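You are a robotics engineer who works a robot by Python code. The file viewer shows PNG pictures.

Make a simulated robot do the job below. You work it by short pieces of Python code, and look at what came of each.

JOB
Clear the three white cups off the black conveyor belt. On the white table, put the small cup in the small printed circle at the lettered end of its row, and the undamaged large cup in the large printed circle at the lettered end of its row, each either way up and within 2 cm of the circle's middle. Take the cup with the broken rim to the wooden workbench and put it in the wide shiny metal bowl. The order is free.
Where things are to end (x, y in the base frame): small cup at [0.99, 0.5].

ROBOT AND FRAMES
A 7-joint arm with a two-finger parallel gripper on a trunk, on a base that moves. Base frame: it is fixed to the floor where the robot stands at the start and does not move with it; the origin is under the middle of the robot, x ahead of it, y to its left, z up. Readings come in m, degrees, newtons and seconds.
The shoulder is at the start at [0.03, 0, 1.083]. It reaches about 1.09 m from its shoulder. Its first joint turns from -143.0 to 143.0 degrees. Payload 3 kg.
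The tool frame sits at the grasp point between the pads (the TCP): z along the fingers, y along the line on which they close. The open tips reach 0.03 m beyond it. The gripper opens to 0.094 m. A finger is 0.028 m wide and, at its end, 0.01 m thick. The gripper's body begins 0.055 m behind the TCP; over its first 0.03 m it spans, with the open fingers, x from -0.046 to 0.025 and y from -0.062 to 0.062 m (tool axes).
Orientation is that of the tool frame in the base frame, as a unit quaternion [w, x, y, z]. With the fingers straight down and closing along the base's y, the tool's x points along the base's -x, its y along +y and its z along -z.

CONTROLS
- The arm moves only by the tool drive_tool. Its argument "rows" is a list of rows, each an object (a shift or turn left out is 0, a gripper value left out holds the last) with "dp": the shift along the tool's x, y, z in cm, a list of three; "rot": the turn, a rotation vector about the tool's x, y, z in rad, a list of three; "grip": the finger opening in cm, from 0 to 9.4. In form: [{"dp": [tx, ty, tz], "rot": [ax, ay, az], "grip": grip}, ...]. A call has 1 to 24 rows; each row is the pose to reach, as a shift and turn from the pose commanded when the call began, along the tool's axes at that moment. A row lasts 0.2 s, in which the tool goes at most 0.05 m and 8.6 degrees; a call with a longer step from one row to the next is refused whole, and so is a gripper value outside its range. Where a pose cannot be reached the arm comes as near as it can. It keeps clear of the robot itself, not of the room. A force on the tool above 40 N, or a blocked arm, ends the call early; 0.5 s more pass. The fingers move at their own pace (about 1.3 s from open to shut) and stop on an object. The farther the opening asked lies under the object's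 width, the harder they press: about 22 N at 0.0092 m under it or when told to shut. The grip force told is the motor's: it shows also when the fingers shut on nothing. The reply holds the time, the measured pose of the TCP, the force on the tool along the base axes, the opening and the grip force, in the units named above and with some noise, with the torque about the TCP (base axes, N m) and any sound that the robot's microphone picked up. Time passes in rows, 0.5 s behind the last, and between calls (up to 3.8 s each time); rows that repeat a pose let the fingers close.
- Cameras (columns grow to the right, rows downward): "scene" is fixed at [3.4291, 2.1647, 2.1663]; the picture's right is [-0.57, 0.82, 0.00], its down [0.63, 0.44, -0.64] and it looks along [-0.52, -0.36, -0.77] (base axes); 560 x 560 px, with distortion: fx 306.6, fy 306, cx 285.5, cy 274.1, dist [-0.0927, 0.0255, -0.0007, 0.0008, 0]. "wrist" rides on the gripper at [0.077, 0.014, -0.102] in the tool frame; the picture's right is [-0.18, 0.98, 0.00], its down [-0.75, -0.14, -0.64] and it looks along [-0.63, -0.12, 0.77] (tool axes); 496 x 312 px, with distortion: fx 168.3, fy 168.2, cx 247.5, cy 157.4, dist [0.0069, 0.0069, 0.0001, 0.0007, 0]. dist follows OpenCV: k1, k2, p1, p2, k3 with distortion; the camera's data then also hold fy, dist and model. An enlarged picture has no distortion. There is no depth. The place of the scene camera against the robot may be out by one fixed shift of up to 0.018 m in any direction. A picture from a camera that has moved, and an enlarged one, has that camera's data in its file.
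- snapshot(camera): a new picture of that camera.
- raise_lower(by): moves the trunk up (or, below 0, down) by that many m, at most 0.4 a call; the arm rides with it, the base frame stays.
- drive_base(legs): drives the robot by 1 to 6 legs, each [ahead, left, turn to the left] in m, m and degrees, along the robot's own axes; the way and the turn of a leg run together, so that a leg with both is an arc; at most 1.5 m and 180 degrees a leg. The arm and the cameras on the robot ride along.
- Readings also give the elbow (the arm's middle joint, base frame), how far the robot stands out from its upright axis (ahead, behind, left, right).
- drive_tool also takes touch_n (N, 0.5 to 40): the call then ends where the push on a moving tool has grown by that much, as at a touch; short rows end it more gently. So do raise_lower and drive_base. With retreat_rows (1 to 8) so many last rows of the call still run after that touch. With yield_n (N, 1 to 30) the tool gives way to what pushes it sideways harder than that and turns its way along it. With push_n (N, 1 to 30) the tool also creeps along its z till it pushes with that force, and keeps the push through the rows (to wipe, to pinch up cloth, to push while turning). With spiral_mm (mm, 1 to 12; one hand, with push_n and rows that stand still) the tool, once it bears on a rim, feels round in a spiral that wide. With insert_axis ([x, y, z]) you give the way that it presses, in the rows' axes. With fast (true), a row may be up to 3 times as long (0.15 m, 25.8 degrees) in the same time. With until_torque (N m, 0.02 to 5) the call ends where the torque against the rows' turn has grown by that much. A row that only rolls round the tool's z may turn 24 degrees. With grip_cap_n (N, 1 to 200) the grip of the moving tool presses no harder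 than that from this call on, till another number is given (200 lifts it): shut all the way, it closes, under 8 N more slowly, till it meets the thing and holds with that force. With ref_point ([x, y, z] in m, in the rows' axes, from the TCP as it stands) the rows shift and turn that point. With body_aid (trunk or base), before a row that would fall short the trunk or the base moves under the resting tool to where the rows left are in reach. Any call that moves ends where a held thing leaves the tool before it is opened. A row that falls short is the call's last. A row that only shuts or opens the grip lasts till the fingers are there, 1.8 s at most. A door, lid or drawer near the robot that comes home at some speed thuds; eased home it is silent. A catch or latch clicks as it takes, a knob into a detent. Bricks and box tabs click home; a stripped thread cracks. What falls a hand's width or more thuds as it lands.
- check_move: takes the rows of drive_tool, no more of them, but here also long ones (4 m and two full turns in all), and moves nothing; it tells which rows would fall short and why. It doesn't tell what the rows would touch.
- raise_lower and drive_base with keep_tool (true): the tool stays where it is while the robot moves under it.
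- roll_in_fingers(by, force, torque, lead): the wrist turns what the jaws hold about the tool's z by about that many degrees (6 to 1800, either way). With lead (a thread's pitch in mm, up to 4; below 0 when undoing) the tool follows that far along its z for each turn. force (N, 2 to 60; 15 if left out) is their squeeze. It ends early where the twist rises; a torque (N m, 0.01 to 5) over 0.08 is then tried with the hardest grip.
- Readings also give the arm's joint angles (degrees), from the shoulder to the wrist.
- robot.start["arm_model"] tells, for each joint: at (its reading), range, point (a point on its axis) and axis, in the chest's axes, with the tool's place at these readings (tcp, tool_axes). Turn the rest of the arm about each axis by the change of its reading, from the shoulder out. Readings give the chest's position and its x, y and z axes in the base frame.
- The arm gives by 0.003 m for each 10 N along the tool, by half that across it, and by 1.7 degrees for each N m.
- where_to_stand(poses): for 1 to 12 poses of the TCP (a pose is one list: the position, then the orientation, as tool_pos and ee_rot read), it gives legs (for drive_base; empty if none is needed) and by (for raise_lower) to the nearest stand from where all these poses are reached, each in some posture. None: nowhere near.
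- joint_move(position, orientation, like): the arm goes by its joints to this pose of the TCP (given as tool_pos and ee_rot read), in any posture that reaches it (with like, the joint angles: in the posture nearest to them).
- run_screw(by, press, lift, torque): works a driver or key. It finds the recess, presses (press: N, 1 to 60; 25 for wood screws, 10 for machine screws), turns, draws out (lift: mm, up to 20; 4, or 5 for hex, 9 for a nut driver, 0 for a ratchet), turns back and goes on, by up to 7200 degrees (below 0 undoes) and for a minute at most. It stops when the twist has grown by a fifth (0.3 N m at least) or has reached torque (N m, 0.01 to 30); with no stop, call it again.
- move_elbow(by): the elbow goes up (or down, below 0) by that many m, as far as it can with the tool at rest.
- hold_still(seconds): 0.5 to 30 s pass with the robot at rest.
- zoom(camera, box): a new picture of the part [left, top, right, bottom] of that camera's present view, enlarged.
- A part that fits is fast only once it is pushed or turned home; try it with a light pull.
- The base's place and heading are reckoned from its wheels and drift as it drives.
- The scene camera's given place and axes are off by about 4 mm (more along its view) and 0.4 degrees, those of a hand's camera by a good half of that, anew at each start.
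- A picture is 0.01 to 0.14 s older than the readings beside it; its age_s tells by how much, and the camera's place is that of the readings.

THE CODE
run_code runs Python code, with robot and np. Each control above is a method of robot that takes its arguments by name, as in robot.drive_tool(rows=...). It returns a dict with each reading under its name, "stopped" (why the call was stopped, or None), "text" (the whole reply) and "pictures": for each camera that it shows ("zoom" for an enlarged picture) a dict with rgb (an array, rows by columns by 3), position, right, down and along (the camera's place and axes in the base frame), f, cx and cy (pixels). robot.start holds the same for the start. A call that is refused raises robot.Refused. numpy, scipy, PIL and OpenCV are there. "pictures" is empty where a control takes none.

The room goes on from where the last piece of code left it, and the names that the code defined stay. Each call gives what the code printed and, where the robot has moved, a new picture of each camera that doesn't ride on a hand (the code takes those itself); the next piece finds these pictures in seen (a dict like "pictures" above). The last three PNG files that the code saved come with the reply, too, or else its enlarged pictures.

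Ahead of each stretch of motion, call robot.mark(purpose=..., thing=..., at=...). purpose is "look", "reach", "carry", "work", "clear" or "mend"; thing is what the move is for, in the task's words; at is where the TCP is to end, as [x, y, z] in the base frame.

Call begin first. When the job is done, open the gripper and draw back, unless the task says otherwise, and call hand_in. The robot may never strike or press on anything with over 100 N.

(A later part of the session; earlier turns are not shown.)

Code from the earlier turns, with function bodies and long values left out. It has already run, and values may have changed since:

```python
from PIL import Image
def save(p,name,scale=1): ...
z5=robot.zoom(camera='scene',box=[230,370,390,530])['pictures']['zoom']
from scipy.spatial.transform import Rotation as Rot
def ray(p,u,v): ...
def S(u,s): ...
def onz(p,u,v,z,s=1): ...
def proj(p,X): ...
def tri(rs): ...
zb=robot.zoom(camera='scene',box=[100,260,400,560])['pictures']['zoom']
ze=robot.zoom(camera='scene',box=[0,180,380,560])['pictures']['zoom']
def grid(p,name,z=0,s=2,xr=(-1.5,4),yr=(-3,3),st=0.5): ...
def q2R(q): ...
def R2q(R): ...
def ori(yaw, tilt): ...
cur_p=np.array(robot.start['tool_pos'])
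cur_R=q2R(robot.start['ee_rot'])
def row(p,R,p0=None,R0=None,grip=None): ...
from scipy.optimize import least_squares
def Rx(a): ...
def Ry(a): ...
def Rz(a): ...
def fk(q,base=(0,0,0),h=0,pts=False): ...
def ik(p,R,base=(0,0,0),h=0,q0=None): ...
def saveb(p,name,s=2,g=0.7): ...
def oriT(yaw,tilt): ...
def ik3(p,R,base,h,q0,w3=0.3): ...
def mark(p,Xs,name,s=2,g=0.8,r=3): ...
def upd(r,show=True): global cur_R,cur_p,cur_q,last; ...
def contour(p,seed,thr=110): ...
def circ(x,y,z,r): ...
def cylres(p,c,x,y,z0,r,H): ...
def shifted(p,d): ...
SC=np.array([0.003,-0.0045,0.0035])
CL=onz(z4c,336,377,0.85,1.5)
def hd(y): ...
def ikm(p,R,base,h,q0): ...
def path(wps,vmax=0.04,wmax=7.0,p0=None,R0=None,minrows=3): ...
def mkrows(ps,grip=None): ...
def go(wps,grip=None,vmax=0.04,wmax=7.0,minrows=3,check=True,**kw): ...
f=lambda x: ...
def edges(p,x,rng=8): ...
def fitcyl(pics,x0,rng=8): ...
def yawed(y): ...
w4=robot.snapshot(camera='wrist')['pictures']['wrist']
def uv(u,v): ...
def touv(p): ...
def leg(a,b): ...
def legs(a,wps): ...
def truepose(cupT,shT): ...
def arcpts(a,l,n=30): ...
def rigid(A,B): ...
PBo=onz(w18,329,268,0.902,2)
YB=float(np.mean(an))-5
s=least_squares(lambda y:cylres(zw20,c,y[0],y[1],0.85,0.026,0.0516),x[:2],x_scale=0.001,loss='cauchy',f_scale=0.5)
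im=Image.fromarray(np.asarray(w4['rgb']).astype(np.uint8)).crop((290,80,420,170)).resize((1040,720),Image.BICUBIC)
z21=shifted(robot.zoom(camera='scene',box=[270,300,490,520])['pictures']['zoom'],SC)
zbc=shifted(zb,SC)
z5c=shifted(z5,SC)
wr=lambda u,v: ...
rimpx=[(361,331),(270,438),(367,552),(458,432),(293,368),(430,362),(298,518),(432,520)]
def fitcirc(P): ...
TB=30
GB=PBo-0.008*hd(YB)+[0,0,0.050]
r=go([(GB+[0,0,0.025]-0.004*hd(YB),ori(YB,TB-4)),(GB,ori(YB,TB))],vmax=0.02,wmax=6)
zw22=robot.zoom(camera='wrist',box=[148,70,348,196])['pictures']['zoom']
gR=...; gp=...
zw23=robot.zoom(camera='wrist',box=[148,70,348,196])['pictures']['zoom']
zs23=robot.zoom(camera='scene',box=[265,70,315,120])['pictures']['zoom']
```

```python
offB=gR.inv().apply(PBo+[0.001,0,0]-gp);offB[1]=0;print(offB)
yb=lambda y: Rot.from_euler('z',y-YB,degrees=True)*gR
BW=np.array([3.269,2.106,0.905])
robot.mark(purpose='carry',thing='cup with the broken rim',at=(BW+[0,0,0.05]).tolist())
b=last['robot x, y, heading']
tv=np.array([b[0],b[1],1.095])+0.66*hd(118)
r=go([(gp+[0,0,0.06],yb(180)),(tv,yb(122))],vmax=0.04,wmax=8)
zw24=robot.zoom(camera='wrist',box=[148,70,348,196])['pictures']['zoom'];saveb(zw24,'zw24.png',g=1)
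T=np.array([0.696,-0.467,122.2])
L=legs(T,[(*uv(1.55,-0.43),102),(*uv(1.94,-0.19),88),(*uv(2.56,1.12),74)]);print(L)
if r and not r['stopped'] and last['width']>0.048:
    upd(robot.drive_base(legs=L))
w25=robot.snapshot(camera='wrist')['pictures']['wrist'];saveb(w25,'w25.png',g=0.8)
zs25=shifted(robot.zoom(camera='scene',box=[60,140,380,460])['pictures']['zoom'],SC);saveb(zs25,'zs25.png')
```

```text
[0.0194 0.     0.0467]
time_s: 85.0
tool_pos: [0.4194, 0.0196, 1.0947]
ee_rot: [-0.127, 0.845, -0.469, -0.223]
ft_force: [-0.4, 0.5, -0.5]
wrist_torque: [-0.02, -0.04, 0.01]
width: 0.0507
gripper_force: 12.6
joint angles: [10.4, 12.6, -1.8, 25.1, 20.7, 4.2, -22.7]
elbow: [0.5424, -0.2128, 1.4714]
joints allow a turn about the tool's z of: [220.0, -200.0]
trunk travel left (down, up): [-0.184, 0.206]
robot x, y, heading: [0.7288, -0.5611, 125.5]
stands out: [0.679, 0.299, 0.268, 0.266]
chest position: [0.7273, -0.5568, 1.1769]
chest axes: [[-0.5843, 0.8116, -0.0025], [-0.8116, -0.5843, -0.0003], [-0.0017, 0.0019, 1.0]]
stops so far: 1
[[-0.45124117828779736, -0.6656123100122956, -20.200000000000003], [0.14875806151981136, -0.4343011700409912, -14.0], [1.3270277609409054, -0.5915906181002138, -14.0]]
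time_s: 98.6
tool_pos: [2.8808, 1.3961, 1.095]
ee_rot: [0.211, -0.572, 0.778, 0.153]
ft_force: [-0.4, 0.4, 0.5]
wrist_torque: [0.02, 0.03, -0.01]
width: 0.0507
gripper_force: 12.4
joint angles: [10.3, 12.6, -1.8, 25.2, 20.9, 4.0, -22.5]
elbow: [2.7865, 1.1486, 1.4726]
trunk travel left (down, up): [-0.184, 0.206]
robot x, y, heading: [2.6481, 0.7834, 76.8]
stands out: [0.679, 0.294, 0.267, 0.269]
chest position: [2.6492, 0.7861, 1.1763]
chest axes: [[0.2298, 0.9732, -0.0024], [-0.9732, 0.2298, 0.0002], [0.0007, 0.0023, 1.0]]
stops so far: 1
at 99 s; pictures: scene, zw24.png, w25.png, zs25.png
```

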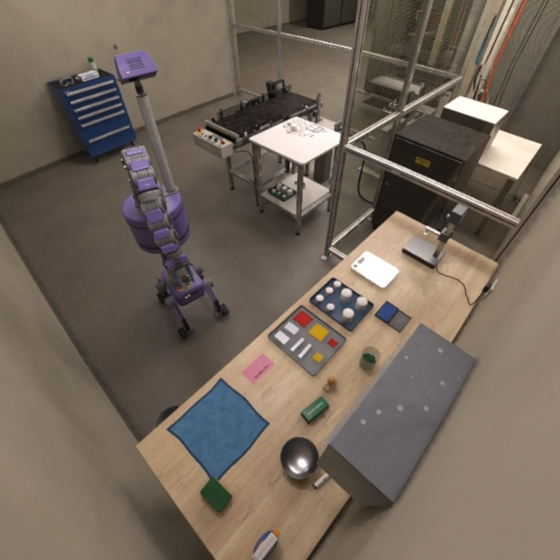

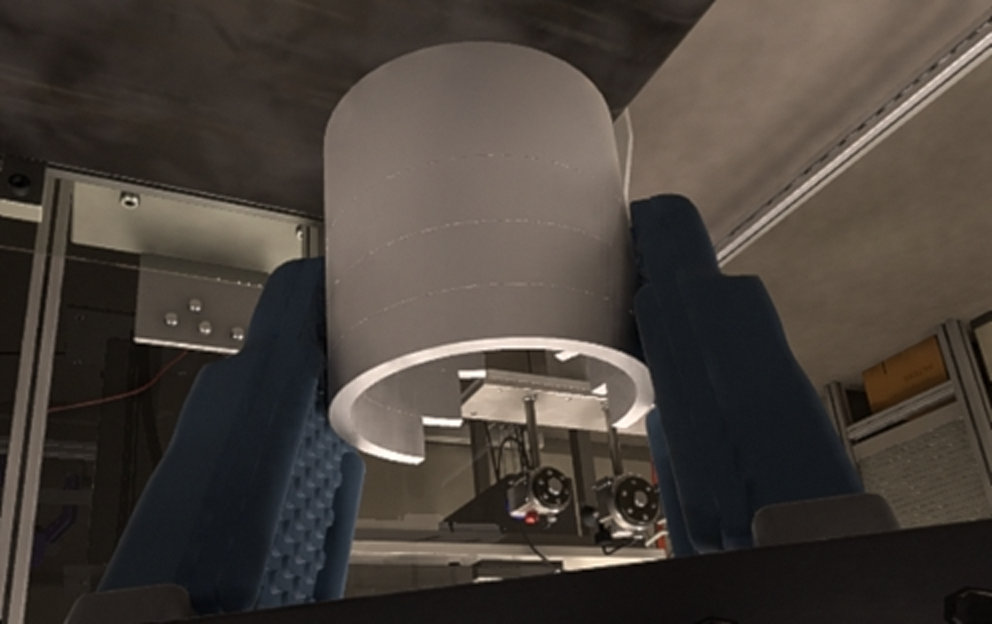

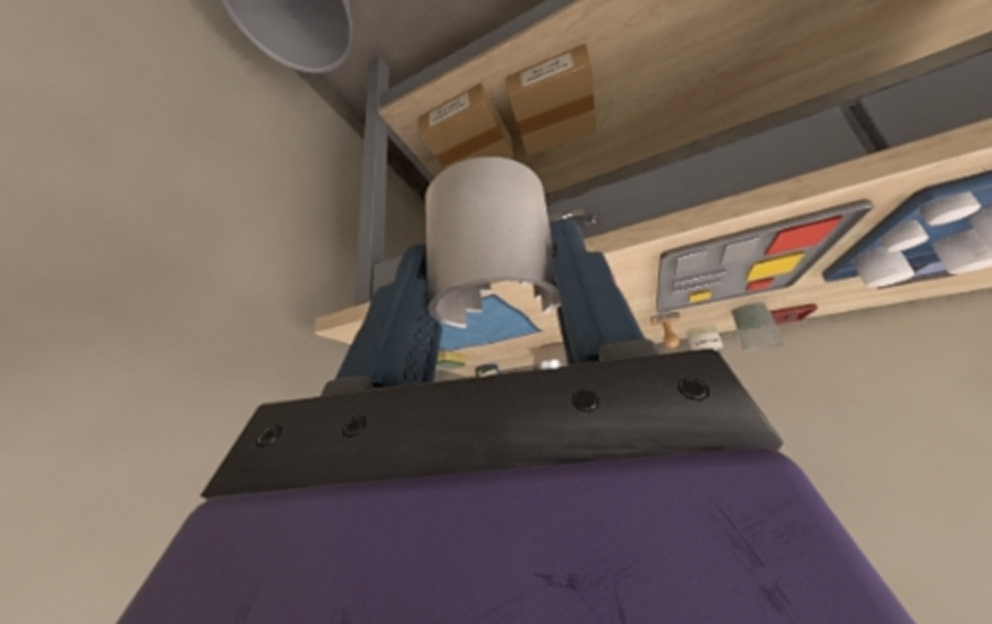

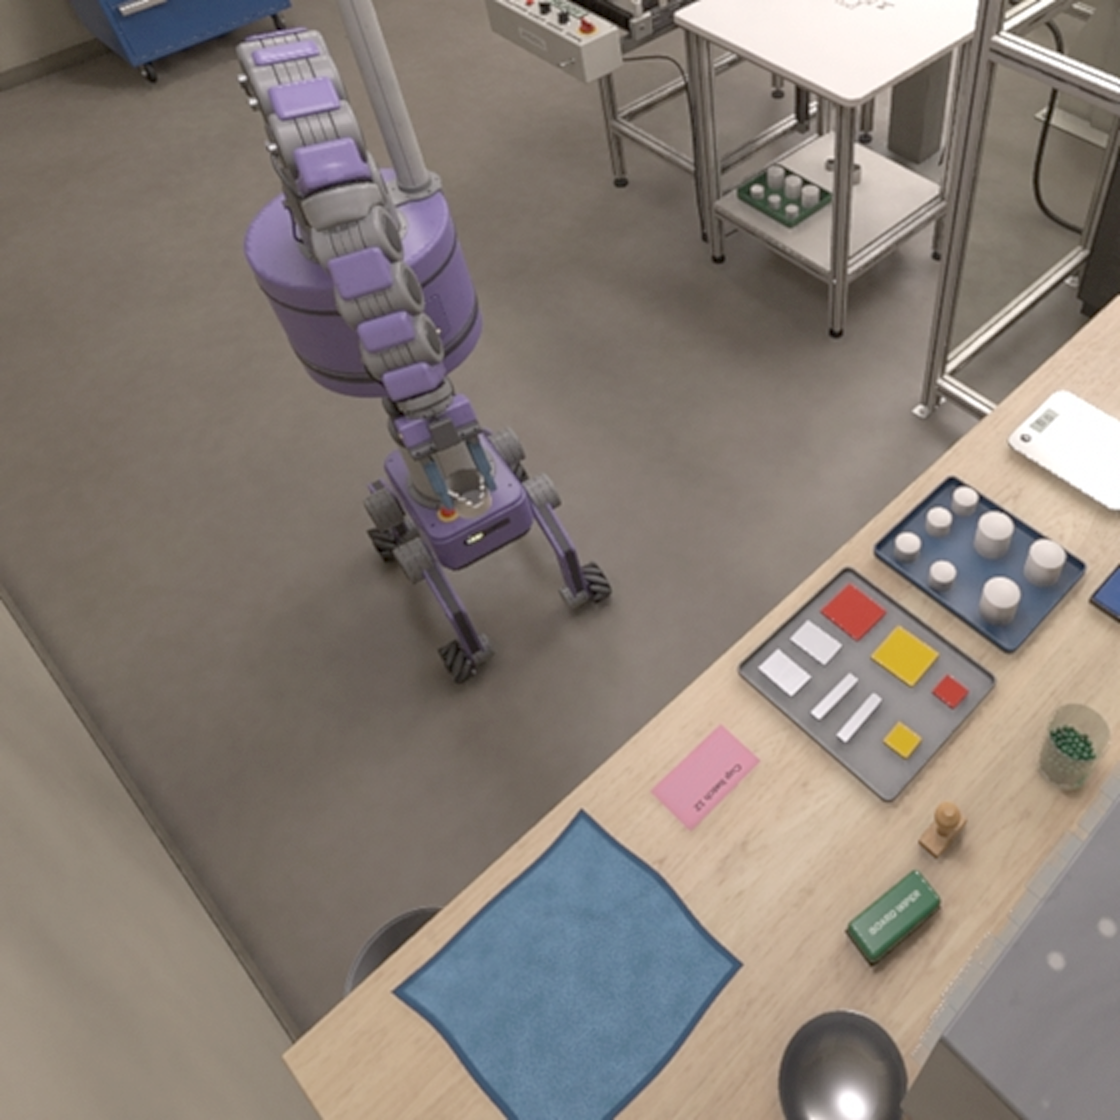

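```python
zw26=robot.zoom(camera='wrist',box=[300,85,460,186])['pictures']['zoom'];saveb(zw26,'zw26.png')
zs26=shifted(robot.zoom(camera='scene',box=[165,250,215,300])['pictures']['zoom'],SC);saveb(zs26,'zs26.png')
pairs=[((315,334),(283,1056),0),((541,331),(741,964),0.002),((494,294),(582,811),0.002),((803,237),(853,612),0.008),((776,267),(904,656),0.008),((700,296),(902,740),0.008)]
cupo=cur_p+cur_R.apply(offB)+[0,0,0.0516];cupT=onz(zs25,465,487,cupo[2],2)
def f(x):
    th,tx,ty,z=x;o=[]
    for a,b_,dz in pairs: o+=list((Rz(th)@onz(w25,*a,z+dz,2)+[tx,ty,0]-onz(zs25,*b_,z+dz,2))[:2])
    return np.r_[o,3*(Rz(th)@cupo+[tx,ty,0]-cupT)[:2]]
s=least_squares(f,[0,0,0,0.9]);print(s.x,np.degrees(s.x[0]),s.fun)
th,t=s.x[0],np.r_[s.x[1:3],0];ZB=s.x[3]
b=last['robot x, y, heading'];T=Rz(th)@np.array([b[0],b[1],0])+t;T[2]=b[2]+np.degrees(th);print(T,touv(T))
W=lambda u,v,z: touv(Rz(th)@onz(w25,u,v,z,2)+t)
print('leg foot',W(378,60,0),'shelf',[W(480,55,z) for z in (0.15,0.2,0.25)],'bin',[W(352,25,z) for z in (0.3,0.35)],'edge',touv(onz(zs25,283,1056,ZB,2)),touv(onz(zs25,800,590,ZB,2)),'key',W(590,220,0.8))
```

```text
[-0.084   0.0074  0.1491  0.9029] -4.810290540679163 [ 0.0015  0.004   0.0031 -0.0038 -0.0004  0.0005 -0.0013 -0.0006 -0.0026
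  0.0017  0.0023 -0.0028 -0.0009  0.0004]
[ 2.7118  0.7077 71.9897] [2.5925 1.0646]
leg foot [3.2827 2.1254] shelf [array([2.9597, 2.1675]), array([2.9491, 2.1379]), array([2.9385, 2.1083])] bin [array([3.1431, 1.9056]), array([3.1198, 1.8862])] edge [3.3502 2.0488] [2.5175 2.0612] key [2.7691 2.1097]
at 99 s; pictures: zw26.png, zs26.png
```

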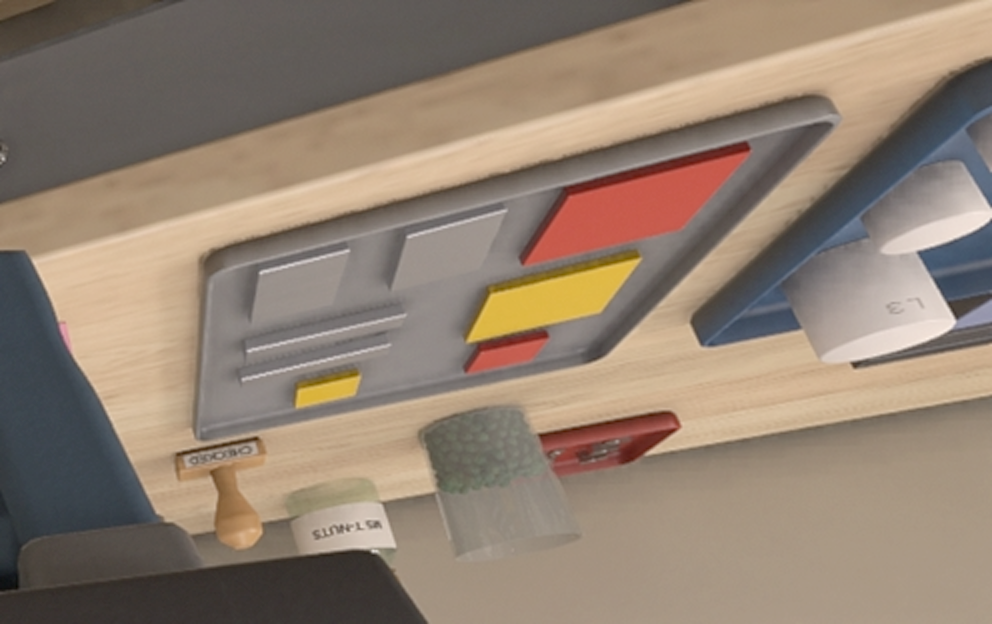

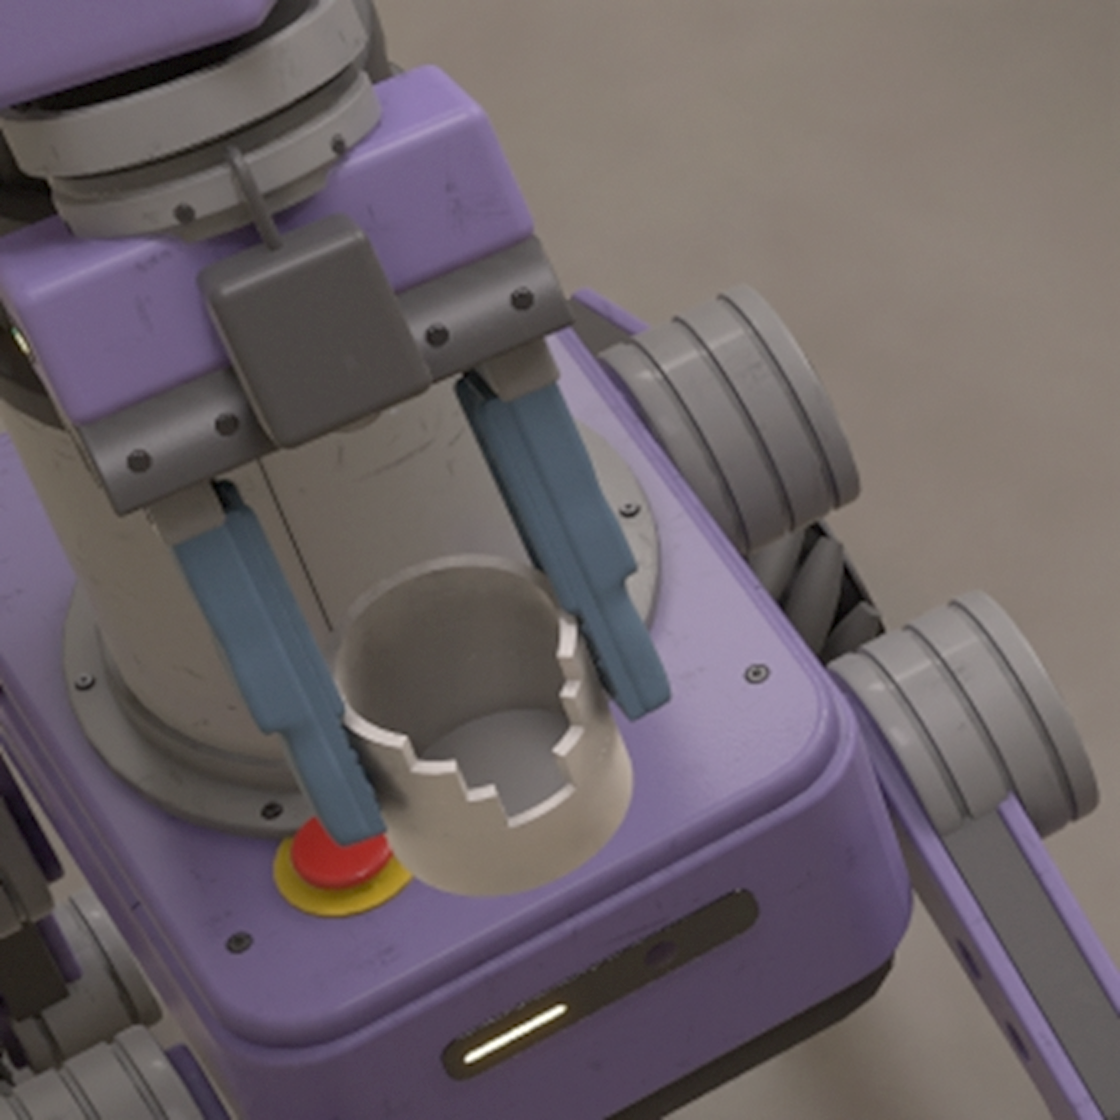

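```python
upd(robot.drive_base(legs=[leg(T,(*uv(2.76,1.735),78))]))
w27=robot.snapshot(camera='wrist')['pictures']['wrist'];saveb(w27,'w27.png',g=0.8)
zw27=robot.zoom(camera='wrist',box=[130,0,330,126])['pictures']['zoom'];saveb(zw27,'zw27.png',g=0.8)
zs27=shifted(robot.zoom(camera='scene',box=[210,360,350,500])['pictures']['zoom'],SC);saveb(zs27,'zs27.png')
```

```text
time_s: 102.6
tool_pos: [3.0086, 2.0755, 1.0949]
ee_rot: [0.202, -0.615, 0.745, 0.162]
ft_force: [0.3, 1.2, -0.1]
wrist_torque: [-0.01, 0.01, -0.01]
width: 0.0507
gripper_force: 13.0
joint angles: [10.3, 12.6, -1.8, 25.2, 20.9, 4.0, -22.5]
elbow: [2.9408, 1.8175, 1.4729]
trunk travel left (down, up): [-0.184, 0.206]
robot x, y, heading: [2.8452, 1.435, 83.1]
stands out: [0.68, 0.293, 0.269, 0.271]
chest position: [2.8467, 1.4437, 1.1769]
chest axes: [[0.1176, 0.9931, -0.0028], [-0.9931, 0.1176, 0.0], [0.0003, 0.0028, 1.0]]
stops so far: 1
at 103 s; pictures: scene, w27.png, zw27.png, zs27.png
```

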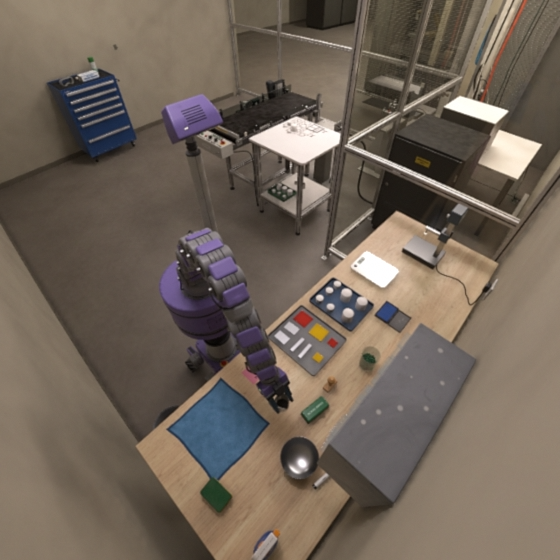

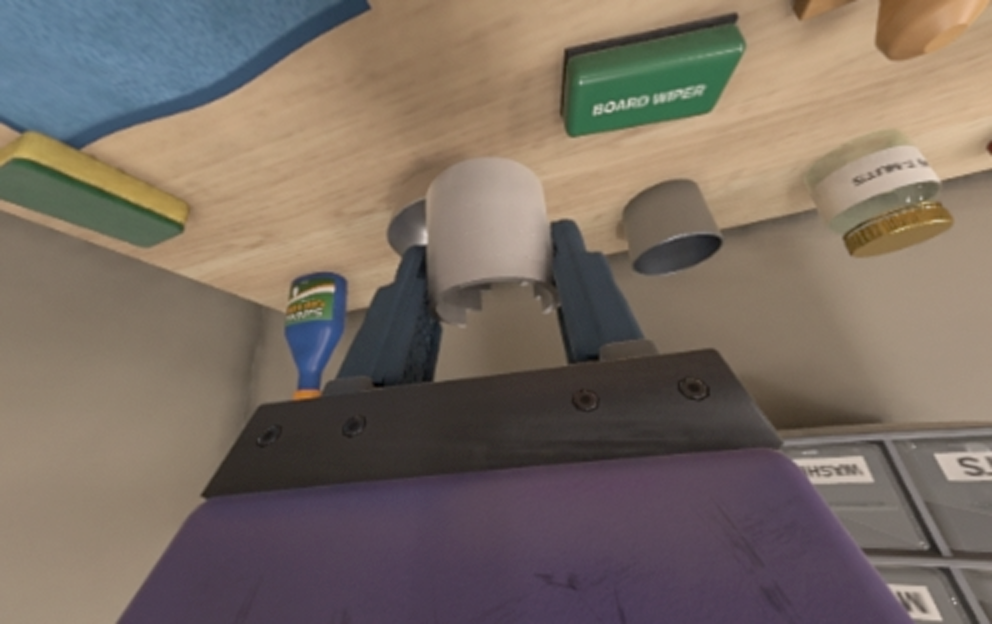

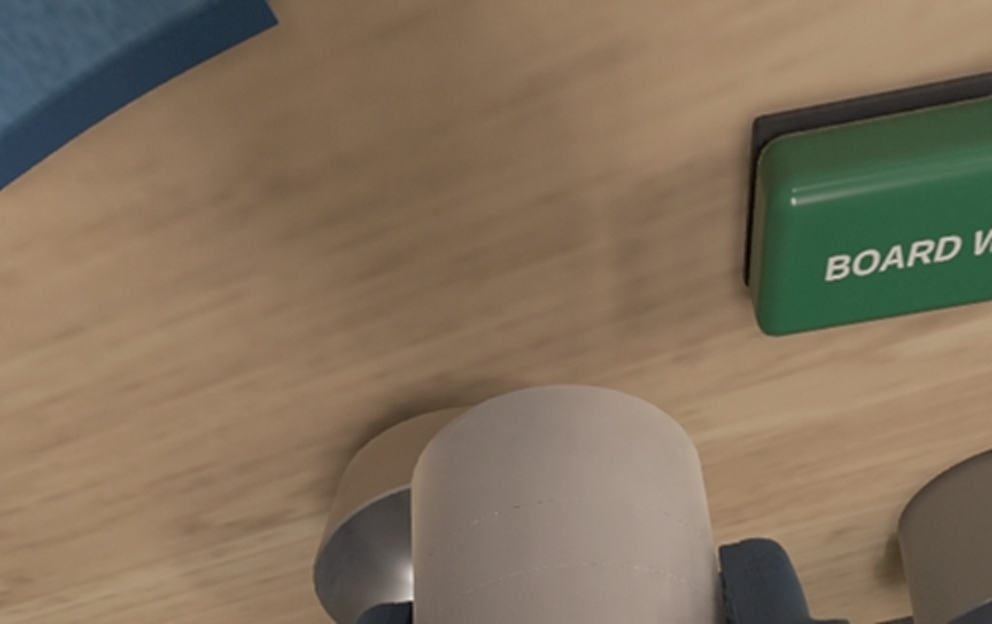

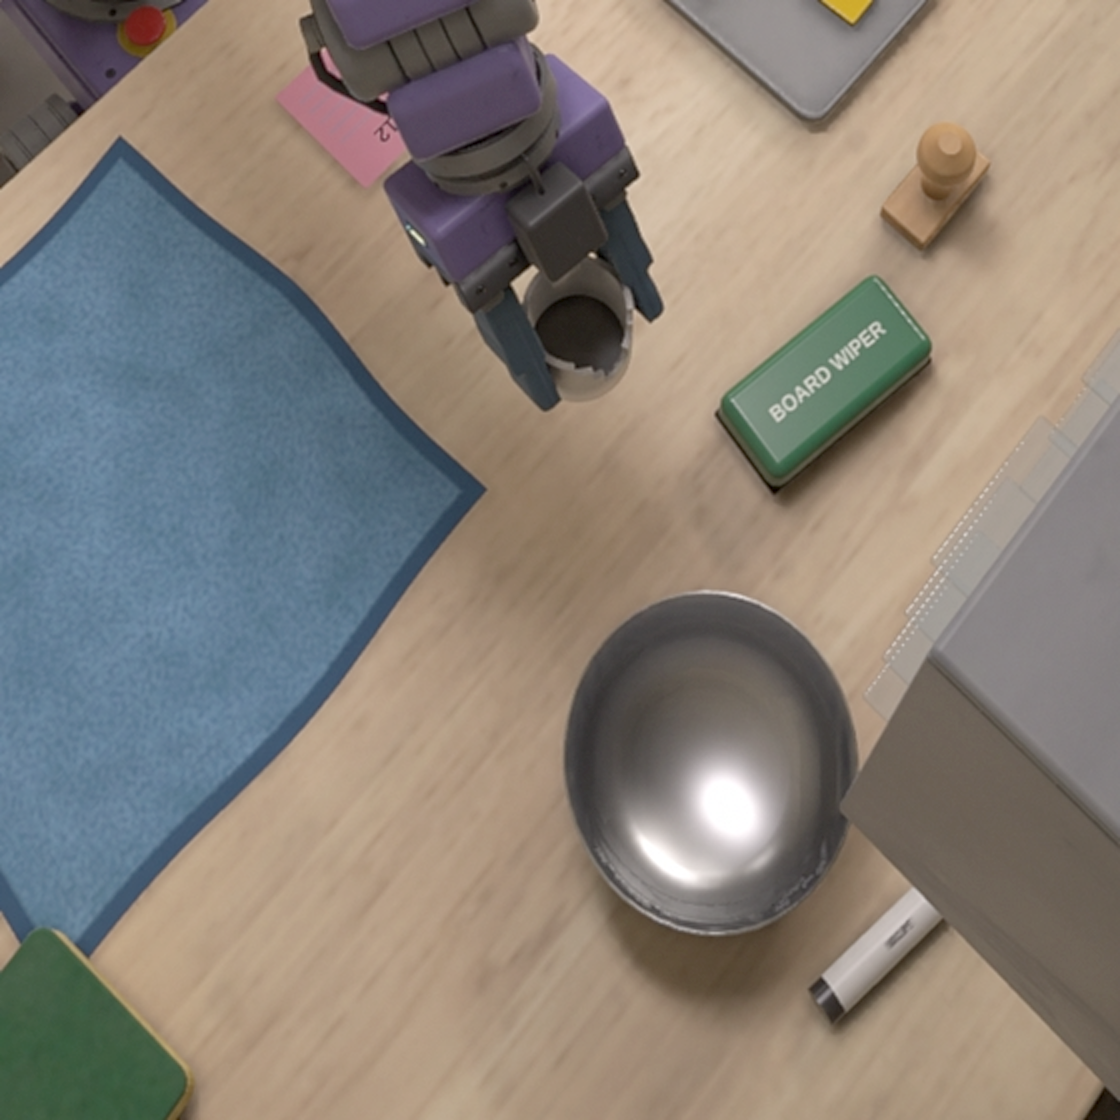

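```python
pairs=[(zw27,(279,22),(486,489),0.002),(zw27,(754,117),(715,415),0.002),(zw27,(743,285),(776,492),0.002)]
cupo=cur_p+cur_R.apply(offB)+[0,0,0.0516];cupT=onz(zs27,578,313,cupo[2],2)
def f(x):
    th,tx,ty,z=x;o=[]
    for p,a,b_,dz in pairs: o+=list((Rz(th)@onz(p,*a,z+dz,2)+[tx,ty,0]-onz(zs27,*b_,z+dz,2))[:2])
    return np.r_[o,(Rz(th)@cupo+[tx,ty,0]-cupT)[:2],(th+0.086)*0.2]
s=least_squares(f,[th,t[0],t[1],0.9]);print(s.x,np.degrees(s.x[0]),s.fun)
th,t=s.x[0],np.r_[s.x[1:3],0];ZB=s.x[3]
rimS=[(708,590),(564,760),(716,936),(858,760),(600,650),(817,645),(608,880),(822,880)]
rimW=[(410,485),(370,497),(335,527),(315,570),(325,608)]
for z in (0.945,0.95,0.955,0.96,0.965,0.97,0.975):
    c,e=fitcirc(np.array([onz(zs27,u,v,z,2) for u,v in rimS]));co=Rz(-th)@(np.r_[c[:2],z]-t)
    print(z,co,c[2].round(4),np.array([np.linalg.norm(onz(zw27,u,v,z,2)-co)-c[2] for u,v in rimW]))
print('tin',fitcirc(np.array([onz(w27,u,v,0.96,2) for u,v in ((632,264),(675,236),(722,240),(680,271),(650,274),(700,233))])))
print('cabinet corner in present reckoning',Rz(-th)@(np.r_[uv(2.962,2.572),1.16]-t))
```

```text
[-0.0831  0.0047  0.1417  0.8992] -4.7609379771660665 [-0.0012  0.0002 -0.0011 -0.0018  0.0018  0.0018  0.0004 -0.0002  0.0006]
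0.945 [3.0882 2.2277 0.945 ] 0.0686 [-0.0124 -0.0083 -0.0053  0.0014  0.0082]
0.95 [3.0889 2.228  0.95  ] 0.0683 [-0.0068 -0.004  -0.0033  0.0001  0.0038]
0.955 [3.0895 2.2283 0.955 ] 0.068 [-0.001   0.0007 -0.0005 -0.0003  0.0002]
0.96 [3.0902 2.2286 0.96  ] 0.0678 [ 0.005   0.0058  0.003   0.0002 -0.0024]
0.965 [3.0908 2.2288 0.965 ] 0.0675 [ 0.0111  0.0112  0.007   0.0016 -0.004 ]
0.97 [3.0915 2.2291 0.97  ] 0.0672 [ 0.0174  0.0169  0.0116  0.0039 -0.0044]
0.975 [3.0921 2.2294 0.975 ] 0.0669 [ 0.0237  0.0227  0.0166  0.0071 -0.0037]
tin (array([2.8754, 2.3729, 0.0485]), np.float64(0.0019332758249634102))
cabinet corner in present reckoning [3.0971 2.2751 1.16  ]
at 103 s; pictures: none, as the robot has not moved
```

```python
BO=np.array([3.0895,2.2283,0.903])
RB=yb(78)
TBo=BO-RB.apply(offB);print(TBo)
robot.mark(purpose='carry',thing='cup with the broken rim',at=TBo.tolist())
r=go([(TBo+[0,0,0.085]-0.025*hd(64),RB),(TBo+[0,0,0.028],RB)],vmax=0.03)
cb=cur_p+cur_R.apply(offB);print('cup base',cb)
w28=robot.snapshot(camera='wrist')['pictures']['wrist'];mark(w28,circ(cb[0],cb[1],0.955,0.068)[::2],'w28.png',r=2)
zs28=shifted(robot.zoom(camera='scene',box=[250,405,340,495])['pictures']['zoom'],SC);saveb(zs28,'zs28.png')
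```

```text
[3.0879 2.222  0.9532]
time_s: 104.7
tool_pos: [3.0878, 2.2211, 0.9813]
ee_rot: [0.202, -0.608, 0.751, 0.163]
ft_force: [0.6, -0.5, -0.9]
wrist_torque: [0.0, -0.03, 0.01]
width: 0.0507
gripper_force: 13.0
joint angles: [22.8, 25.1, -8.1, 10.6, 8.5, 10.5, -6.8]
elbow: [3.0129, 1.9188, 1.3107]
joints allow a turn about the tool's z of: [190.0, -180.0]
trunk travel left (down, up): [-0.184, 0.206]
robot x, y, heading: [2.8452, 1.4349, 83.1]
stands out: [0.834, 0.293, 0.269, 0.271]
chest position: [2.8477, 1.4435, 1.1767]
chest axes: [[0.1176, 0.9931, -0.0034], [-0.9931, 0.1176, 0.0006], [0.001, 0.0033, 1.0]]
stops so far: 1
cup base [3.0892 2.2276 0.9311]
at 105 s; pictures: scene, w28.png, zs28.png
```

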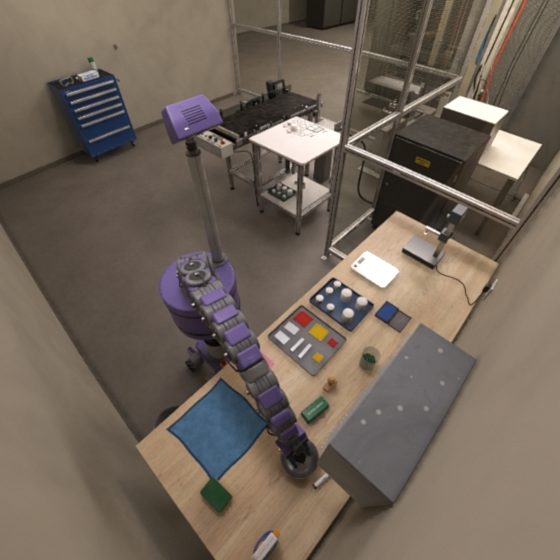

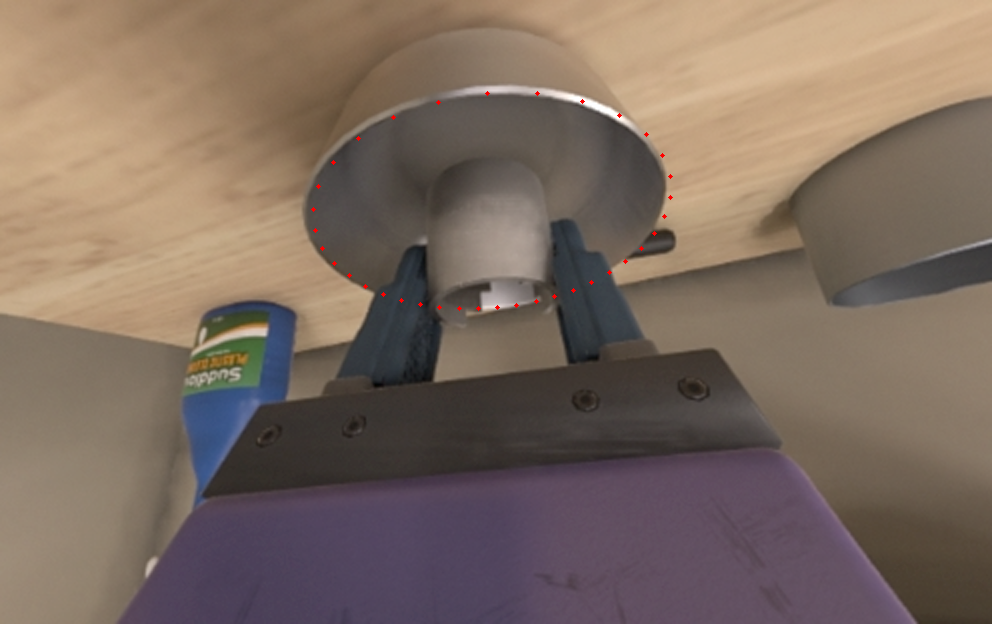

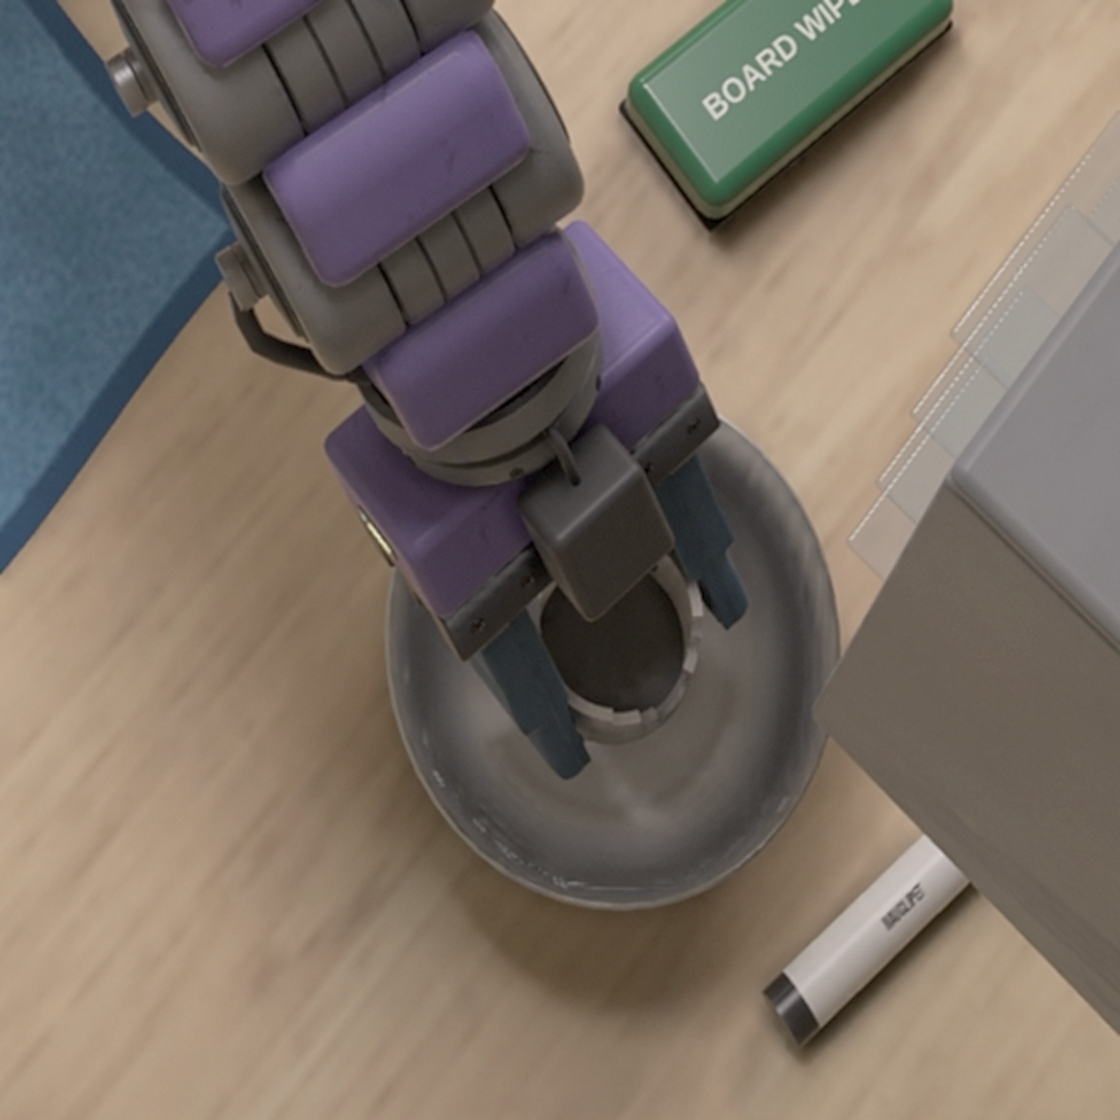

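```python
r=go([(cur_p+[0.0015,-0.001,-0.034],cur_R)],vmax=0.0045,touch_n=2.5)
print('cup base',cur_p+cur_R.apply(offB))
w29=robot.snapshot(camera='wrist')['pictures']['wrist'];saveb(w29,'w29.png',g=0.8)
zs29=shifted(robot.zoom(camera='scene',box=[250,405,340,495])['pictures']['zoom'],SC);saveb(zs29,'zs29.png')
```

```text
time_s: 107.0
tool_pos: [3.0895, 2.2212, 0.955]
ee_rot: [0.202, -0.607, 0.751, 0.163]
ft_force: [-0.6, -0.9, -0.2]
wrist_torque: [-0.02, 0.03, -0.01]
width: 0.0507
gripper_force: 12.8
joint angles: [22.6, 26.2, -7.8, 10.3, 7.4, 10.0, -6.6]
elbow: [3.015, 1.9211, 1.2866]
joints allow a turn about the tool's z of: [190.0, -180.0]
trunk travel left (down, up): [-0.184, 0.206]
robot x, y, heading: [2.8452, 1.4348, 83.1]
stands out: [0.835, 0.293, 0.269, 0.271]
chest position: [2.8476, 1.4433, 1.1767]
chest axes: [[0.1176, 0.9931, -0.0033], [-0.9931, 0.1176, 0.0005], [0.0009, 0.0033, 1.0]]
stops so far: 1
stopped in row 9: the force on the tool changed by as much as was asked; the commanded pose now lies on the row's line, as far along as the tool got
cup base [3.0909 2.2277 0.9048]
at 107 s; pictures: scene, w29.png, zs29.png
```

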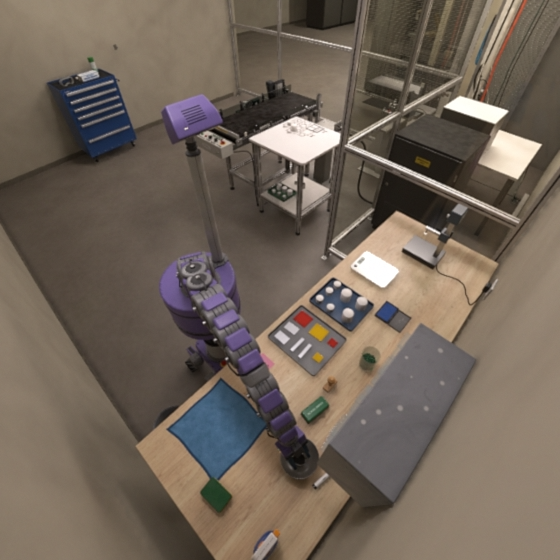

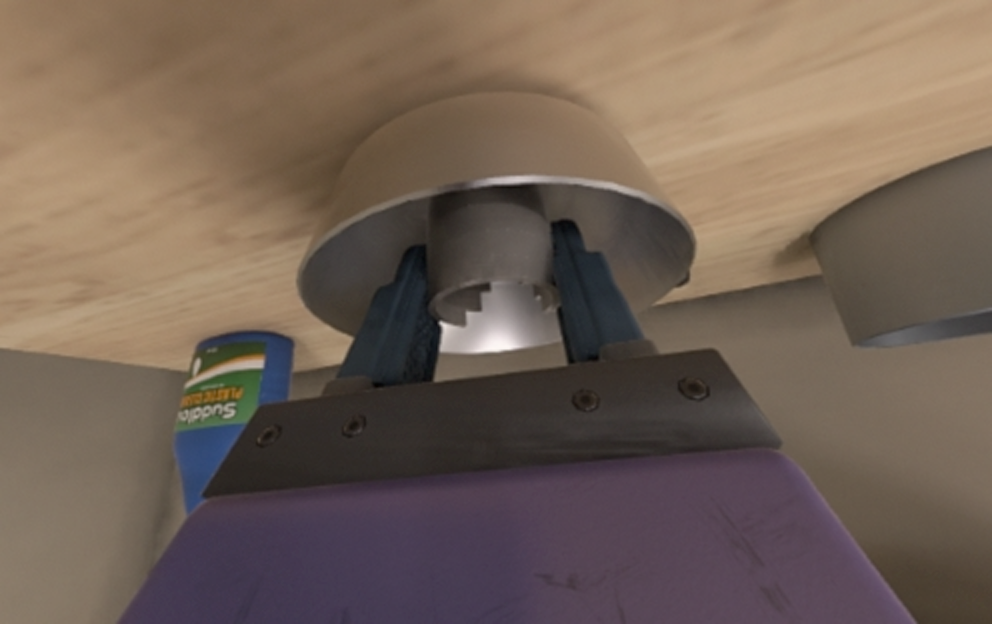

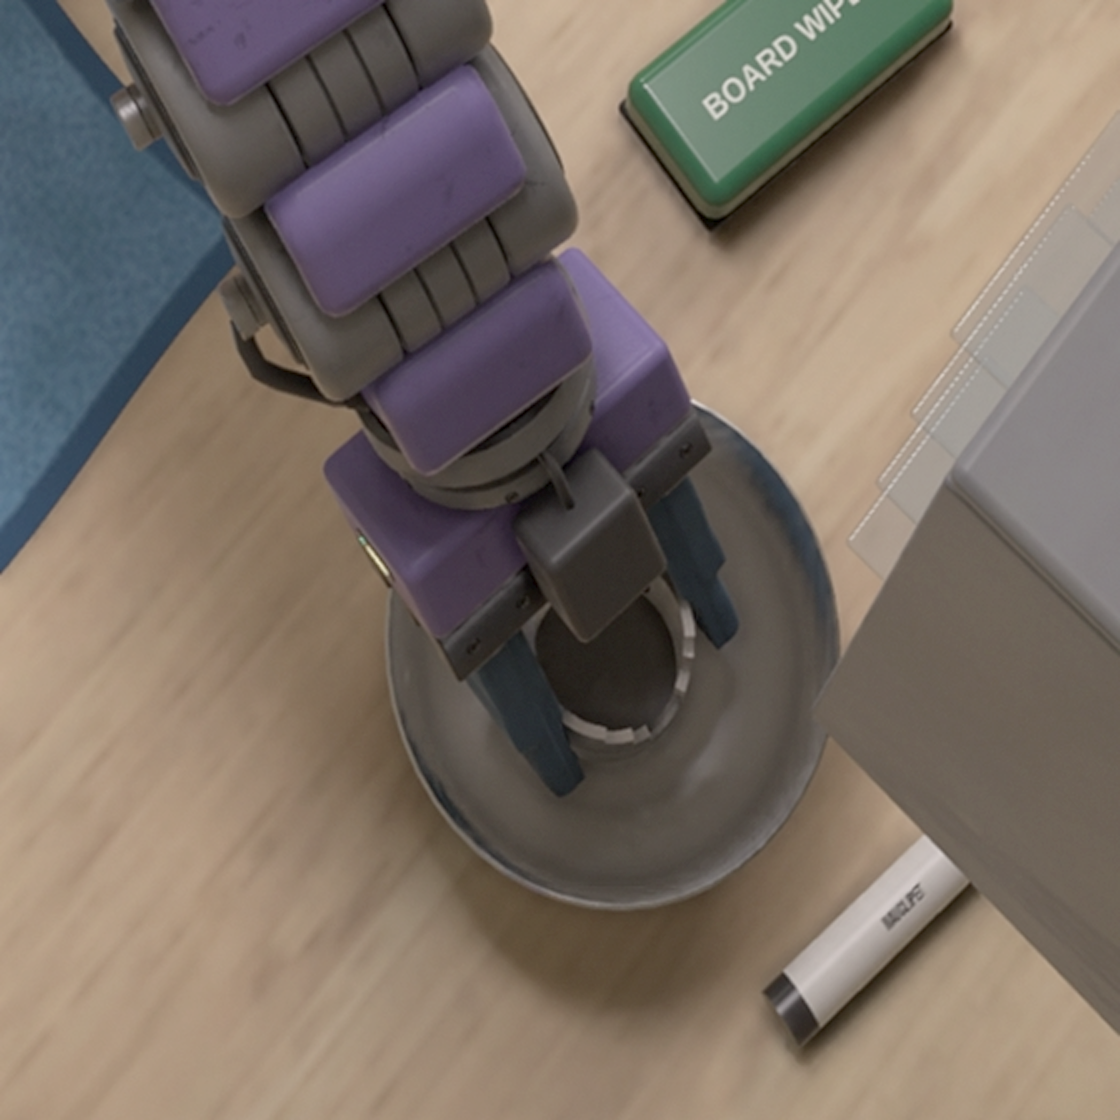

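```python
end=cur_p+[0,0,0.15]-0.17*hd(74)
robot.mark(purpose='clear',thing='cup with the broken rim',at=end.tolist())
upd(robot.drive_tool(rows=[{'grip':6.7}]),False);print(last['width'],last['ft_force'],last['stopped'])
ps=path([(cur_p+[0,0,0.048]-0.008*hd(78),cur_R),(end,cur_R)],0.03)
rows=[row(p,R,grip=6.7 if p[2]<1.04 else 9.4) for p,R in ps]
c=robot.check_move(rows=rows)['text'];print(c)
if 'every row' in c: upd(robot.drive_tool(rows=rows))
zf1=shifted(robot.zoom(camera='scene',box=[230,370,390,530])['pictures']['zoom'],SC);saveb(zf1,'zf1.png',g=0.9)
zf2=shifted(robot.zoom(camera='scene',box=[185,65,355,235])['pictures']['zoom'],SC);saveb(zf2,'zf2.png',g=0.9)
zf3=shifted(robot.zoom(camera='scene',box=[276,108,310,142])['pictures']['zoom'],SC)
mark(zf3,np.vstack([circ(0.9861,0.4988,0.85,0.0186),circ(0.9861,0.4988,0.8786,0.0186),circ(*CL,0.026),circ(CL[0],CL[1],0.9016,0.026)])[::4],'zf3.png',g=1.2,r=2)
```

```text
0.0677 [-0.2, 0.5, -0.6] None
every row is in reach
time_s: 110.5
tool_pos: [3.0425, 2.0569, 1.1046]
ee_rot: [0.201, -0.605, 0.753, 0.162]
ft_force: [1.0, 0.3, 0.1]
wrist_torque: [-0.02, -0.01, 0.0]
width: 0.0939
gripper_force: 0.1
joint angles: [13.1, 11.9, -0.4, 25.6, 19.1, 4.2, -24.4]
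elbow: [2.9685, 1.8021, 1.4824]
joints allow a turn about the tool's z of: [220.0, -200.0]
trunk travel left (down, up): [-0.184, 0.206]
robot x, y, heading: [2.8452, 1.4348, 83.1]
stands out: [0.668, 0.293, 0.269, 0.271]
chest position: [2.8473, 1.4433, 1.1754]
chest axes: [[0.1176, 0.9931, -0.0024], [-0.9931, 0.1176, 0.0001], [0.0004, 0.0024, 1.0]]
stops so far: 1
at 111 s; pictures: scene, zf1.png, zf2.png, zf3.png
```

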